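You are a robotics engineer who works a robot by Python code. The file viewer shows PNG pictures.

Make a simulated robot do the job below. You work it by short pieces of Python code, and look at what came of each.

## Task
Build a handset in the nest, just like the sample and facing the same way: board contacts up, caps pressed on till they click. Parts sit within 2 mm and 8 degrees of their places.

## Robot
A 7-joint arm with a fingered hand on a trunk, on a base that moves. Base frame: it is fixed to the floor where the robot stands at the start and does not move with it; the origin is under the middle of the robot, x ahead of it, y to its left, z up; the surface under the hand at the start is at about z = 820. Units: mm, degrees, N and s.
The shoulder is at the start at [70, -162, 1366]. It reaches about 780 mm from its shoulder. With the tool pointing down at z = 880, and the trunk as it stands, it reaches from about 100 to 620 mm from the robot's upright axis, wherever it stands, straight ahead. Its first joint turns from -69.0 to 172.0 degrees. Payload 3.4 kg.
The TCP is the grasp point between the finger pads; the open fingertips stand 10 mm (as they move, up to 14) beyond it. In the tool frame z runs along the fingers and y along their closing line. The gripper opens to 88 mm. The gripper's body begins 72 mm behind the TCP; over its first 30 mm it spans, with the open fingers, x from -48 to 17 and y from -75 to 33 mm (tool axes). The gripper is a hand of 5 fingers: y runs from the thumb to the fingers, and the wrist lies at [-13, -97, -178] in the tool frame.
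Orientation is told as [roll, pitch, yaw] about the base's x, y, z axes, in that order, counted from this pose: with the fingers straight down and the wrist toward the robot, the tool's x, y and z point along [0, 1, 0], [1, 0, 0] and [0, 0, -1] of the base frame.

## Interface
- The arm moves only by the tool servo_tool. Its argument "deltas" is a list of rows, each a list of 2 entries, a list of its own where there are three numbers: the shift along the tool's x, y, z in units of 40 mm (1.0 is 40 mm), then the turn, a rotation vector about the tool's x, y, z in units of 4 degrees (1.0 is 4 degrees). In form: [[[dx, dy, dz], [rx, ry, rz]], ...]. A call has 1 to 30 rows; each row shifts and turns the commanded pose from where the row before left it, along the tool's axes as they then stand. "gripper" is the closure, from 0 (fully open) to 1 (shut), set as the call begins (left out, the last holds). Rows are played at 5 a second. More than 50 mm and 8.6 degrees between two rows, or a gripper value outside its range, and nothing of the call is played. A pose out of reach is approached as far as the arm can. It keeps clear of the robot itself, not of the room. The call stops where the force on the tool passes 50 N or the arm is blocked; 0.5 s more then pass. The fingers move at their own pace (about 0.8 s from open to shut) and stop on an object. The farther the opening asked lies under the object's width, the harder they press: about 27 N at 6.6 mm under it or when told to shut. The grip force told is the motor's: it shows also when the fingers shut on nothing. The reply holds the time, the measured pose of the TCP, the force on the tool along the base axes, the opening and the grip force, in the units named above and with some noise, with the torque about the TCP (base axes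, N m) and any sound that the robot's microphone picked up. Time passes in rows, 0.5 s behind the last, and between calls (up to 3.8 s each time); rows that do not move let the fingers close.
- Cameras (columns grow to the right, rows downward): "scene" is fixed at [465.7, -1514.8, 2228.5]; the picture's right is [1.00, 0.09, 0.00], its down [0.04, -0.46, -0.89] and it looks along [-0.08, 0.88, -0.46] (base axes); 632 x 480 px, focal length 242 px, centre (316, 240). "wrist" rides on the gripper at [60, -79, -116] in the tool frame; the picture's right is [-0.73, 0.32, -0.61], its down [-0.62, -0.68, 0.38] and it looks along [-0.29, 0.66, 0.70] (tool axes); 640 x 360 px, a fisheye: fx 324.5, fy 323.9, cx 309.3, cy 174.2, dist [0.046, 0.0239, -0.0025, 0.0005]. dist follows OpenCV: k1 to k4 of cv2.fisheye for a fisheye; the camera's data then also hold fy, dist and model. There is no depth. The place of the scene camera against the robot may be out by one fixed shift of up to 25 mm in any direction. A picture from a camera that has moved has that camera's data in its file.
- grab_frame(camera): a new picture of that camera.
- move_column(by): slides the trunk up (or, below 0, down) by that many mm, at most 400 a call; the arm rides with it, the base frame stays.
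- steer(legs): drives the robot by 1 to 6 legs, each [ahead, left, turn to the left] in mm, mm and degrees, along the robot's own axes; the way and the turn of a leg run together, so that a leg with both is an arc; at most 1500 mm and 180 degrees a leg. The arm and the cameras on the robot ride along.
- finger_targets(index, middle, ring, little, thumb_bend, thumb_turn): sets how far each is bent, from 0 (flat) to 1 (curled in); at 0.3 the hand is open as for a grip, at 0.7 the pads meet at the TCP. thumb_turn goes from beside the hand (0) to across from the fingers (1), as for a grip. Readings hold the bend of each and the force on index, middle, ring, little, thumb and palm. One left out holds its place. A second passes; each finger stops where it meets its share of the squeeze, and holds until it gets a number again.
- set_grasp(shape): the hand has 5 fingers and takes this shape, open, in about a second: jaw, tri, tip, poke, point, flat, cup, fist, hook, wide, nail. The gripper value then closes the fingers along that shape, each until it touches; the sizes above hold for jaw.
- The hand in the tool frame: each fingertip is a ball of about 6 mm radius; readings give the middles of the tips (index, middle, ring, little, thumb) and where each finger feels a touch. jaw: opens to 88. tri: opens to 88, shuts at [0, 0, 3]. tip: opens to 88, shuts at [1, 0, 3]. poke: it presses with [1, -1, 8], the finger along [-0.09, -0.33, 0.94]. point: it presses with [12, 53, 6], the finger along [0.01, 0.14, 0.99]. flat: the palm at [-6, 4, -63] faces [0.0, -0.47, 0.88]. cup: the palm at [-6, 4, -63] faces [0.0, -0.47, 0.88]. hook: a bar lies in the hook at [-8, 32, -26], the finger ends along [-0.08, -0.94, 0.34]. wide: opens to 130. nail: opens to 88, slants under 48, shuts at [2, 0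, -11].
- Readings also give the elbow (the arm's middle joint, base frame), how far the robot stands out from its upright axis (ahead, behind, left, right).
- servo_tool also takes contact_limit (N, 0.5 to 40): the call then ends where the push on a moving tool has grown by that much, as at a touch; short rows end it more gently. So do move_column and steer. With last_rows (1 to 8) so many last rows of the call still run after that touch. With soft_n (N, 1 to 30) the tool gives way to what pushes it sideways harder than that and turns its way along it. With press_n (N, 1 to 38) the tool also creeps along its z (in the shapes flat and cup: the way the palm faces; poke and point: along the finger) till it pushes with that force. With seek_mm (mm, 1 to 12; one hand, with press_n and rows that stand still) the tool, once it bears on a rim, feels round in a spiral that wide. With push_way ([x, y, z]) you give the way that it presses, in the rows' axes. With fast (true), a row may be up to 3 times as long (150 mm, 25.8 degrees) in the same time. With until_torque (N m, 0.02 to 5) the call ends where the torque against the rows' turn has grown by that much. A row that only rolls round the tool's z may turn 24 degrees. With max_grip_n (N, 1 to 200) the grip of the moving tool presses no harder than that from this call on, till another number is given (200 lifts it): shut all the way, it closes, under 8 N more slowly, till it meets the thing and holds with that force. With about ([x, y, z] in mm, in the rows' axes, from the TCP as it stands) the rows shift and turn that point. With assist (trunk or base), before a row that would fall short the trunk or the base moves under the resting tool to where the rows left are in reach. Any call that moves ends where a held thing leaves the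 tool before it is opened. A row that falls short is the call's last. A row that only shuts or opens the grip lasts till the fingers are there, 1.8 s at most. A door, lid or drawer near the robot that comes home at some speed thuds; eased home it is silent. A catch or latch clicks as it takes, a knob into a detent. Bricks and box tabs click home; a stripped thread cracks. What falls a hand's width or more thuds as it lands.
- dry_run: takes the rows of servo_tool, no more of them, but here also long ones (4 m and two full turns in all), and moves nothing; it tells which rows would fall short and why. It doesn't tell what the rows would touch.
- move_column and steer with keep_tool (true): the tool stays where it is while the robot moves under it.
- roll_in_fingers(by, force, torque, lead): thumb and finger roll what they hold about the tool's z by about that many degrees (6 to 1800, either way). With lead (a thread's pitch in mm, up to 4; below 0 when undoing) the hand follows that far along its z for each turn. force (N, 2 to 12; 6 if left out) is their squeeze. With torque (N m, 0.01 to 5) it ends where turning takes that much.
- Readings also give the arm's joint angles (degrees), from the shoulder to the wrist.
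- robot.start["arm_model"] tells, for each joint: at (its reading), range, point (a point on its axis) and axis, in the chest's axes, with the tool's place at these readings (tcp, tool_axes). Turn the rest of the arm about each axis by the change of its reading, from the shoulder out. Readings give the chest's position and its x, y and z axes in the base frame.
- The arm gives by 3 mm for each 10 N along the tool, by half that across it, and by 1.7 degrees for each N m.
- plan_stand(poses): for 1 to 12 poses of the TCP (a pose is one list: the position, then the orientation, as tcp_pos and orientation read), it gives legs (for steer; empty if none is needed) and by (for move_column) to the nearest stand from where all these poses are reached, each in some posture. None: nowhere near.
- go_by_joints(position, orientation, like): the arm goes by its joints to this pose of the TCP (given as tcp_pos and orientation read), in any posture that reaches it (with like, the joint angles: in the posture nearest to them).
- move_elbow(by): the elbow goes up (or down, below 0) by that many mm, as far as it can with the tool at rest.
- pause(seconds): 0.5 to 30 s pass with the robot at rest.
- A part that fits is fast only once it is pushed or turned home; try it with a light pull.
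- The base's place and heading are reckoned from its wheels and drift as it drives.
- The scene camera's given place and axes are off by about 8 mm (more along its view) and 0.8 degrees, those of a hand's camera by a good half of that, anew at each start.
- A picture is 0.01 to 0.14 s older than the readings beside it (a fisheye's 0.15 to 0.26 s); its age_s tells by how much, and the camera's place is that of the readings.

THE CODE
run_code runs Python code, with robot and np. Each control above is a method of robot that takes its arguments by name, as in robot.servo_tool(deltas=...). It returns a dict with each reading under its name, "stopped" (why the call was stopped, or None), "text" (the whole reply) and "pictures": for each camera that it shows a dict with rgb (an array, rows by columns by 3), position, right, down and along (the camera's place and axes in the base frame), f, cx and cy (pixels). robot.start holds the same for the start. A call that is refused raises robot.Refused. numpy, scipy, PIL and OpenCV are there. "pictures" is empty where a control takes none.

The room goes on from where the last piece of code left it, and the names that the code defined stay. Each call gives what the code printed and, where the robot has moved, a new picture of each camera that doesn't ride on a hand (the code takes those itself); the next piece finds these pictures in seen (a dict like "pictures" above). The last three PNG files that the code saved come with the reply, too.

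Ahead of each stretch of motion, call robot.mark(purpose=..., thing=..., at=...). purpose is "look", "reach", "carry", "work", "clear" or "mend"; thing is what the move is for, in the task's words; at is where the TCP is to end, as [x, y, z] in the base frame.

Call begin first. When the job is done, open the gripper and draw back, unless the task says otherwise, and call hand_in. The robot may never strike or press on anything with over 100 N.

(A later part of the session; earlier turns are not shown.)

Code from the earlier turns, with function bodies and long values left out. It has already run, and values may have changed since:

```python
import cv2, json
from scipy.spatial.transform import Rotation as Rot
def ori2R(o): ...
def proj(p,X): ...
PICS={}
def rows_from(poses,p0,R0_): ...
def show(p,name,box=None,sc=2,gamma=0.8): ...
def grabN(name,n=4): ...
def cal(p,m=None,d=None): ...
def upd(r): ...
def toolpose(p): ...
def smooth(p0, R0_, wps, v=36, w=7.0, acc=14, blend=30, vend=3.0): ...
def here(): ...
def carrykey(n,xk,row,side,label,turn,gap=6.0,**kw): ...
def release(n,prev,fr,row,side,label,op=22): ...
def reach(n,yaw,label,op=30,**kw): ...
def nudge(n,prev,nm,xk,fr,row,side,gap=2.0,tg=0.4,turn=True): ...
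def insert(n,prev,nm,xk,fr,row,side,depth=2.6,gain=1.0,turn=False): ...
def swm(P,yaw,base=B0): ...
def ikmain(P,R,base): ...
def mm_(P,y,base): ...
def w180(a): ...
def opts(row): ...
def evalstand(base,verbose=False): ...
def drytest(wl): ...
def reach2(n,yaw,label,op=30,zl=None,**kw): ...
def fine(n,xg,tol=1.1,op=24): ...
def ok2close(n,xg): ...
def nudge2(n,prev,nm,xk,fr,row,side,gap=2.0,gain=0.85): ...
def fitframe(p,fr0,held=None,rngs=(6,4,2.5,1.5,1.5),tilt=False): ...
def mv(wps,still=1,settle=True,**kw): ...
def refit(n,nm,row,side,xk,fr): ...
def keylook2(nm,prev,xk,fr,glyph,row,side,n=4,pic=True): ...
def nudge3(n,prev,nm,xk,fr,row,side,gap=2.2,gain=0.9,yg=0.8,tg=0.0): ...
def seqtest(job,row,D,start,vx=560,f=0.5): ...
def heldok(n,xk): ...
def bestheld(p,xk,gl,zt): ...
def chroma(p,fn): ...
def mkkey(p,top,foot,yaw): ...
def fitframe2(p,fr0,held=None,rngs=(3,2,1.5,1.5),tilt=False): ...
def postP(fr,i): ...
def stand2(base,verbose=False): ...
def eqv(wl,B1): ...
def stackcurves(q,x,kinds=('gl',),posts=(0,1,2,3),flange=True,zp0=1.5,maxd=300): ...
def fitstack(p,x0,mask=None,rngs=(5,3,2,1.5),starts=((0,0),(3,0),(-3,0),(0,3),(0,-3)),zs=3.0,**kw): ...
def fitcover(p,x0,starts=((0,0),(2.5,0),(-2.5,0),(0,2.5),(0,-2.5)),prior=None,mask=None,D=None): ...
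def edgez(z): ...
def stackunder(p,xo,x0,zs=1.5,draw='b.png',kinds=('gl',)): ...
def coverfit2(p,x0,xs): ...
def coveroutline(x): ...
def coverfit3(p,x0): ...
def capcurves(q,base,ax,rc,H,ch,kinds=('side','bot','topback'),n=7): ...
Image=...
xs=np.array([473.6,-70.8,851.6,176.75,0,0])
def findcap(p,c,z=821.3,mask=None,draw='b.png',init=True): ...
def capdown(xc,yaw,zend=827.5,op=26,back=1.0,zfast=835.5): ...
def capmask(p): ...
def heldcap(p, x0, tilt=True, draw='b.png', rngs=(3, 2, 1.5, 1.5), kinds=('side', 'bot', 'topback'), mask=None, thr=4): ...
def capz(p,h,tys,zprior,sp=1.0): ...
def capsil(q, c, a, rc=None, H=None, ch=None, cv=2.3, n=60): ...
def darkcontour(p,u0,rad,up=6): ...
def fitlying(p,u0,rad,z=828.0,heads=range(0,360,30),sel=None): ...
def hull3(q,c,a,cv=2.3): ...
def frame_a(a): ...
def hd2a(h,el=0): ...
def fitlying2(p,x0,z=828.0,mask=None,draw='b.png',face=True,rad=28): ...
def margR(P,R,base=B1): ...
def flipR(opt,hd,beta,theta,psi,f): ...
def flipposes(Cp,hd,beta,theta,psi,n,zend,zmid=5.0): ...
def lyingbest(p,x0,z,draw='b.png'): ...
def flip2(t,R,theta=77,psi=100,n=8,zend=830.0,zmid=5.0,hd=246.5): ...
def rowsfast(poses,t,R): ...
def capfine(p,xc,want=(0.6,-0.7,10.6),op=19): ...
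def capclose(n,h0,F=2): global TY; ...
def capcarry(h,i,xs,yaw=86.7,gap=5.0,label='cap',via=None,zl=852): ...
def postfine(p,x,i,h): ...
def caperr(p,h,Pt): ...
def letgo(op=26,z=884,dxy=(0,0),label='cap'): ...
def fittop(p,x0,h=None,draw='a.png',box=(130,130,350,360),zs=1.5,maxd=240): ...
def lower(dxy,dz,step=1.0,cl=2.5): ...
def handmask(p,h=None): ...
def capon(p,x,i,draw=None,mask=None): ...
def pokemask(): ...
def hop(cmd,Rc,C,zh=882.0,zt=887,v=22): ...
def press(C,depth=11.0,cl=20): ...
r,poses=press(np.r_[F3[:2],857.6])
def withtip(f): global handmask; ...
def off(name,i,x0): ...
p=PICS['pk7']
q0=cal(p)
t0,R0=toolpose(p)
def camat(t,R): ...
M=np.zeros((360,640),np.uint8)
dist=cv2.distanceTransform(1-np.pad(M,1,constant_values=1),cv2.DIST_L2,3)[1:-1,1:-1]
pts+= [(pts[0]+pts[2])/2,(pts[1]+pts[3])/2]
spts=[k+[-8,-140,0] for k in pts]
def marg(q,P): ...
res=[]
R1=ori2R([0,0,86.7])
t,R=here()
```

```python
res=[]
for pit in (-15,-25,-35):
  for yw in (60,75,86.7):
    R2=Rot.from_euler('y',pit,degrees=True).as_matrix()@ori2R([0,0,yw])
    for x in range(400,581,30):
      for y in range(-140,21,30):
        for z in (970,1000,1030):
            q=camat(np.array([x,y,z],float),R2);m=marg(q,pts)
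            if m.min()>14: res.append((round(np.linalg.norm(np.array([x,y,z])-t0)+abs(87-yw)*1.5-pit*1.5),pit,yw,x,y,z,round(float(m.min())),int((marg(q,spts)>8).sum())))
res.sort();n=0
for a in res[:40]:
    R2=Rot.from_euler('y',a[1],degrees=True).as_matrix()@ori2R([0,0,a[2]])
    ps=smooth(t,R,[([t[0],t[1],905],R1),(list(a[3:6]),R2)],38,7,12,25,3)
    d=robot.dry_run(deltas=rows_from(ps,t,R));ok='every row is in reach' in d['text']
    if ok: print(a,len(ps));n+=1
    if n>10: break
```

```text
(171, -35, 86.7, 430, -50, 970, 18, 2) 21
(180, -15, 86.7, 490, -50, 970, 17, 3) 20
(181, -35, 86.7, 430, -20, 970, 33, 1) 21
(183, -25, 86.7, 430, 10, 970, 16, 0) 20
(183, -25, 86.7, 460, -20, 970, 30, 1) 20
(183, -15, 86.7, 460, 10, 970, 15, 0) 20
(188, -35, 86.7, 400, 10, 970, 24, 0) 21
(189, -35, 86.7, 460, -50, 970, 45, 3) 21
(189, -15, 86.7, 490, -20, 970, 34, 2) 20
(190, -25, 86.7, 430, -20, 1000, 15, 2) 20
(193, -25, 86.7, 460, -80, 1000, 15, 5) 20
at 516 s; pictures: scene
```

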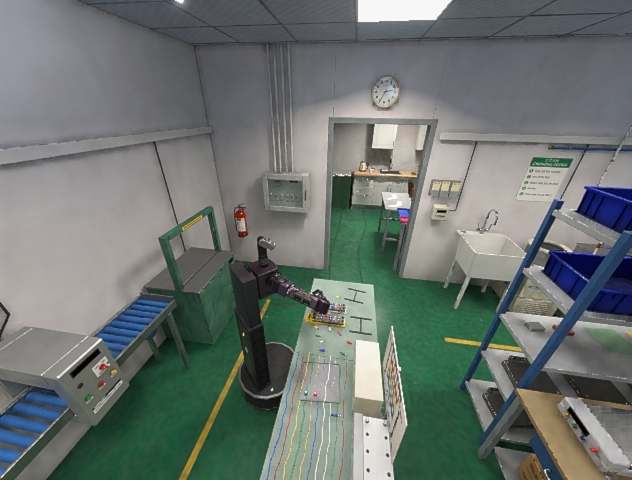

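```python
t,R=here()
R2=Rot.from_euler('y',-27,degrees=True).as_matrix()@ori2R([0,0,86.7])
robot.mark(purpose='clear',thing='handset',at=[462.0,-76.0,1000.0])
r=mv([([t[0]+3,t[1],905],R),([462,-76,1000],R2)],v=38,acc=12,blend=25,still=0,settle=False)
r=upd(robot.set_grasp(shape='jaw'));print(r['fingertips'],r['opening'],[l for l in r['text'].split('\n') if 'heard' in l])
p=grabN('fin',12)
show(p,'a.png',sc=2,gamma=0.7)
show(p,'b.png',box=(0,100,330,360),sc=4,gamma=0.65)
```

```text
t 520.3 stop None tcp [462.5, -76.4, 999.4] ori [-3.3, 26.2, 173.0] F [0.6, -0.8, -0.7] T [-0.01, -0.02, -0.01] open 0.2 gf 0.1
   q [104.4, 51.8, -114.5, 101.8, 107.0, -71.6, -86.6]
t 521.2 stop None tcp [462.4, -76.3, 999.2] ori [-3.3, 26.2, 172.9] F [-0.4, 0.5, 1.0] T [-0.03, 0.02, -0.01] open 80.6 gf 0.0
[[4.5, 45.4, 4.6], [-9.3, 43.8, 4.0], [-23.0, 42.5, 2.0], [-36.6, 38.1, -12.4], [0.7, -47.3, 2.8]] 80.6 []
at 521 s; pictures: scene, a.png, b.png
```

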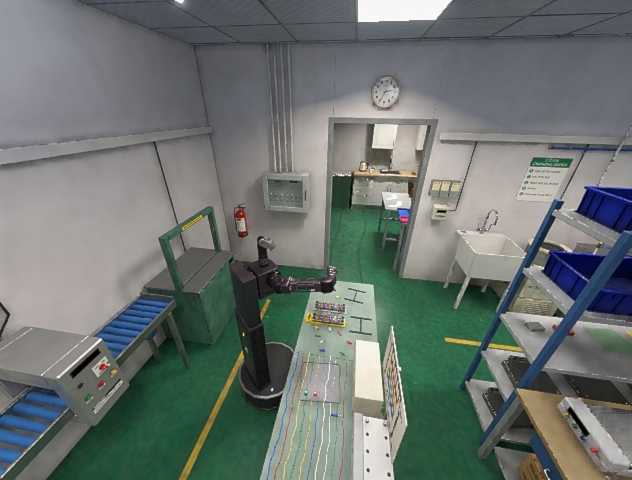

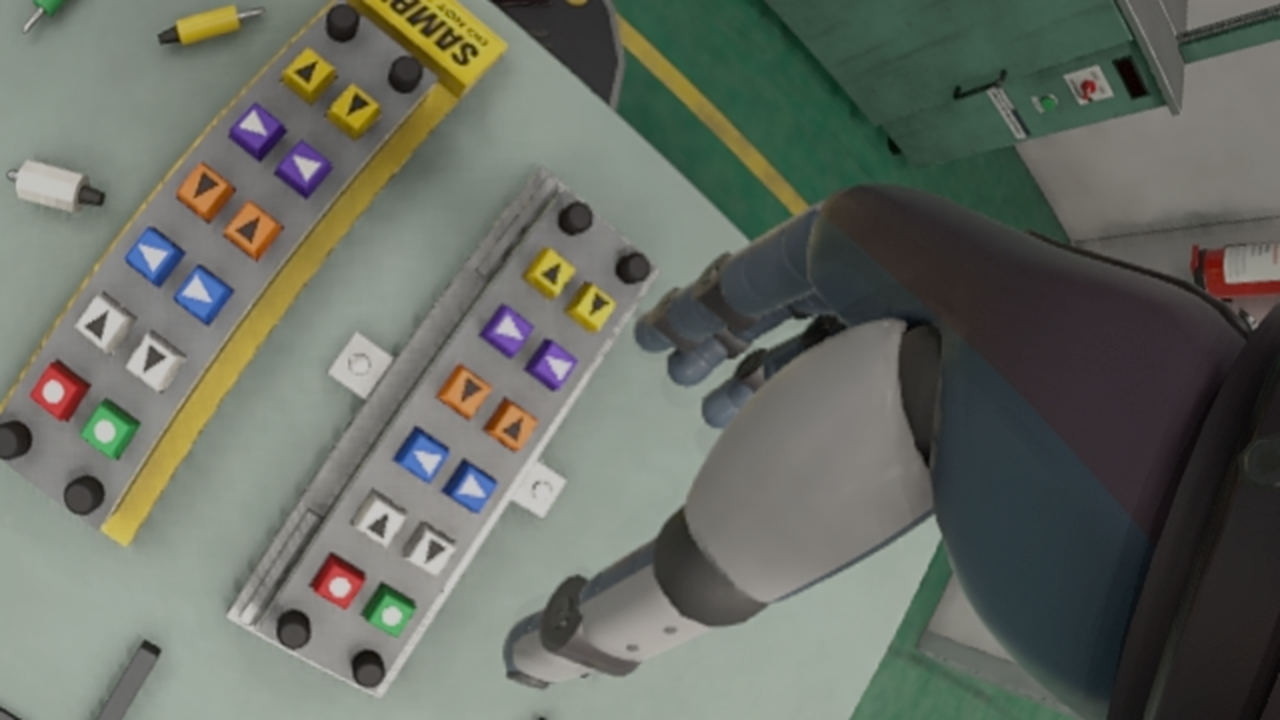

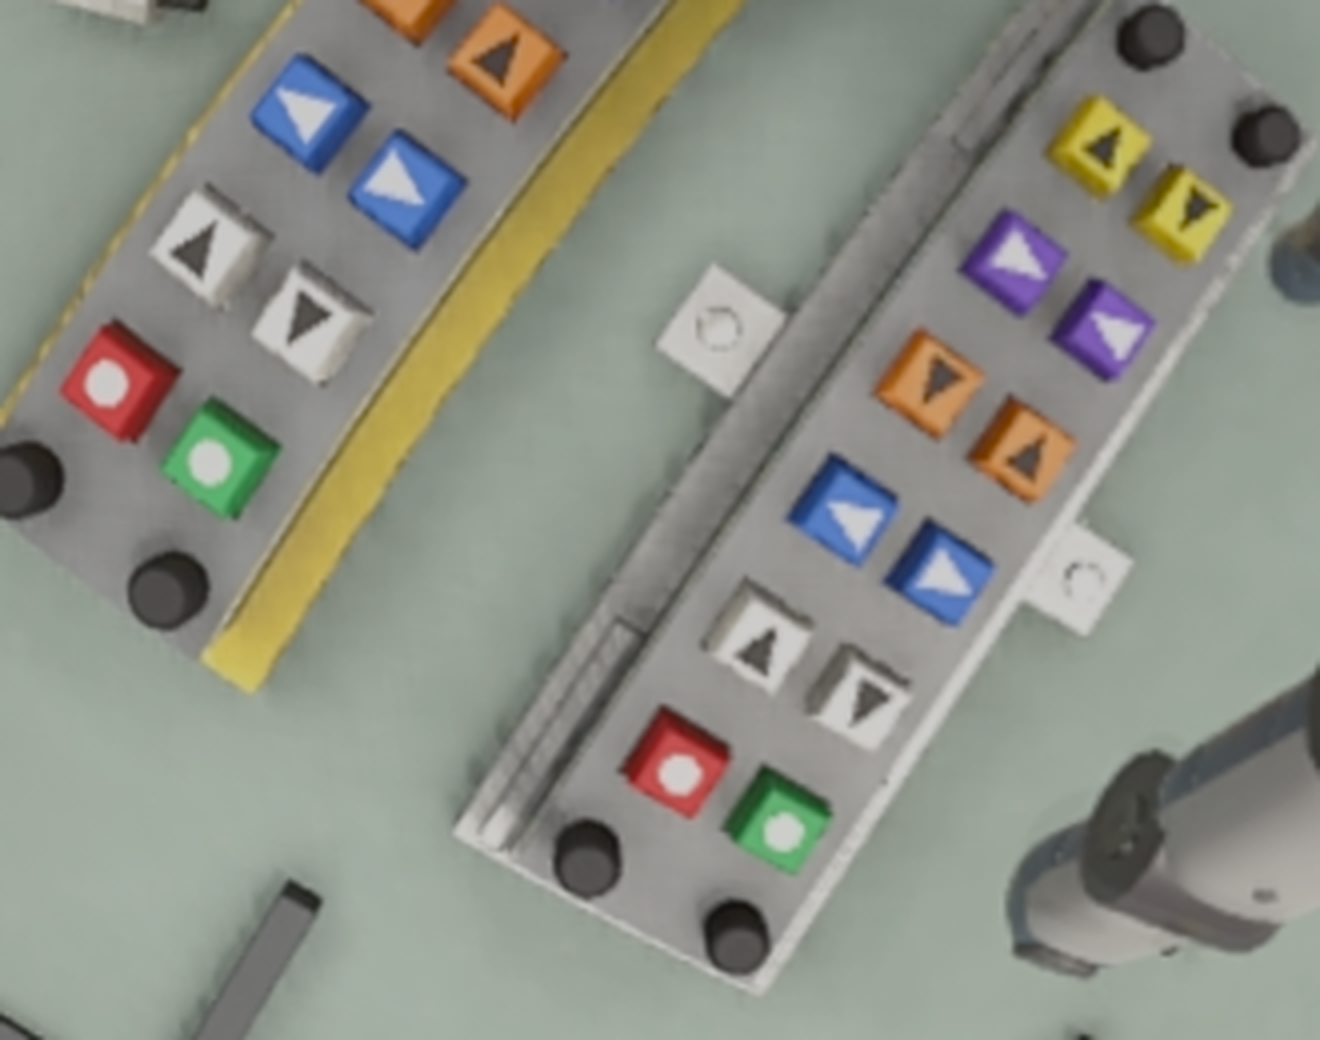

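```python
R0=np.array([[0,1,0],[1,0,0],[0,0,-1.]]).T
q=cal(p)
def ortho(q,img,x0,x1,y0,y1,z,s=3):
    X,Y=np.meshgrid(np.arange(x0,x1,1/s),np.arange(y1,y0,-1/s));P=np.stack([X,Y,np.full_like(X,z)],-1).reshape(-1,3)
    u=np.asarray(proj(q,P)).reshape(X.shape+(2,)).astype(np.float32)
    return cv2.remap(img,u[...,0],u[...,1],cv2.INTER_CUBIC)
o=ortho(q,p['f32'],300,620,-275,-5,865.5,3.5);o=(255*np.clip(o/255,0,1)**0.7).astype(np.uint8);Image.fromarray(o).save('a.png')
show(seen['scene'],'b.png',box=(290,255,400,420),sc=6,gamma=0.9)
```

```text
at 521 s; pictures: a.png, b.png
```

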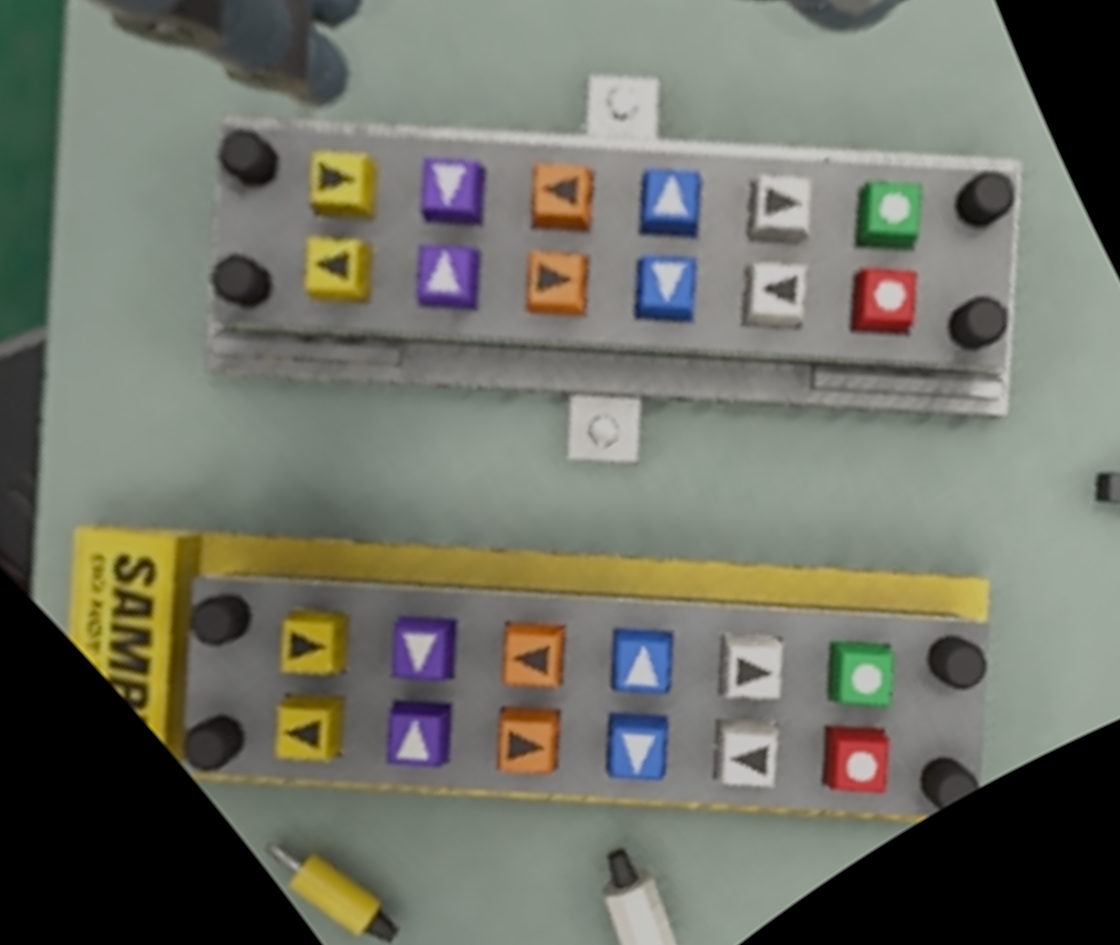

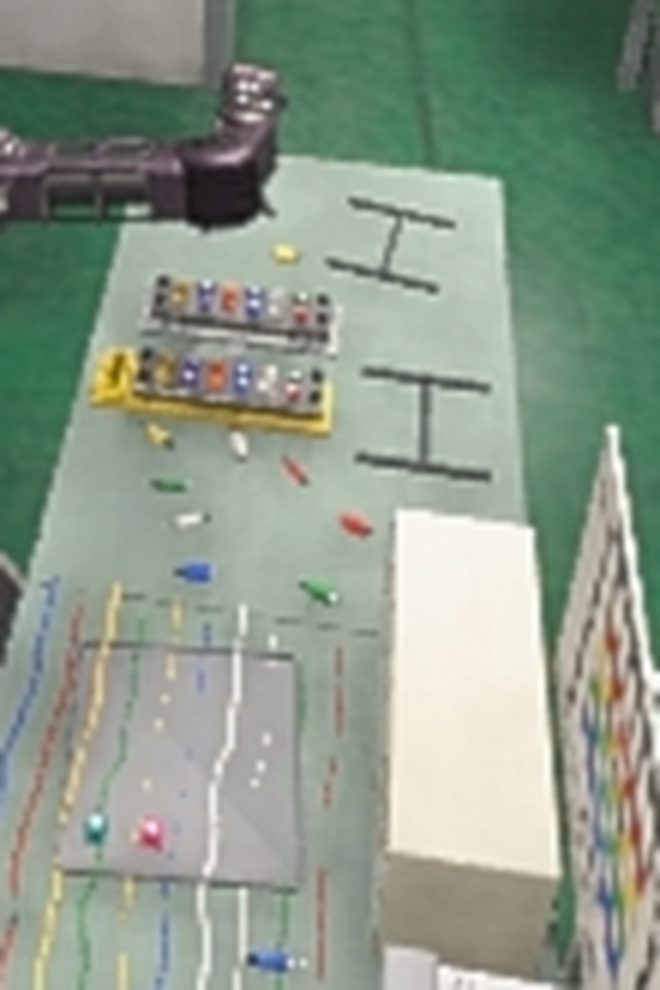

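Request:
hand_in()

```text
Handed in.
```

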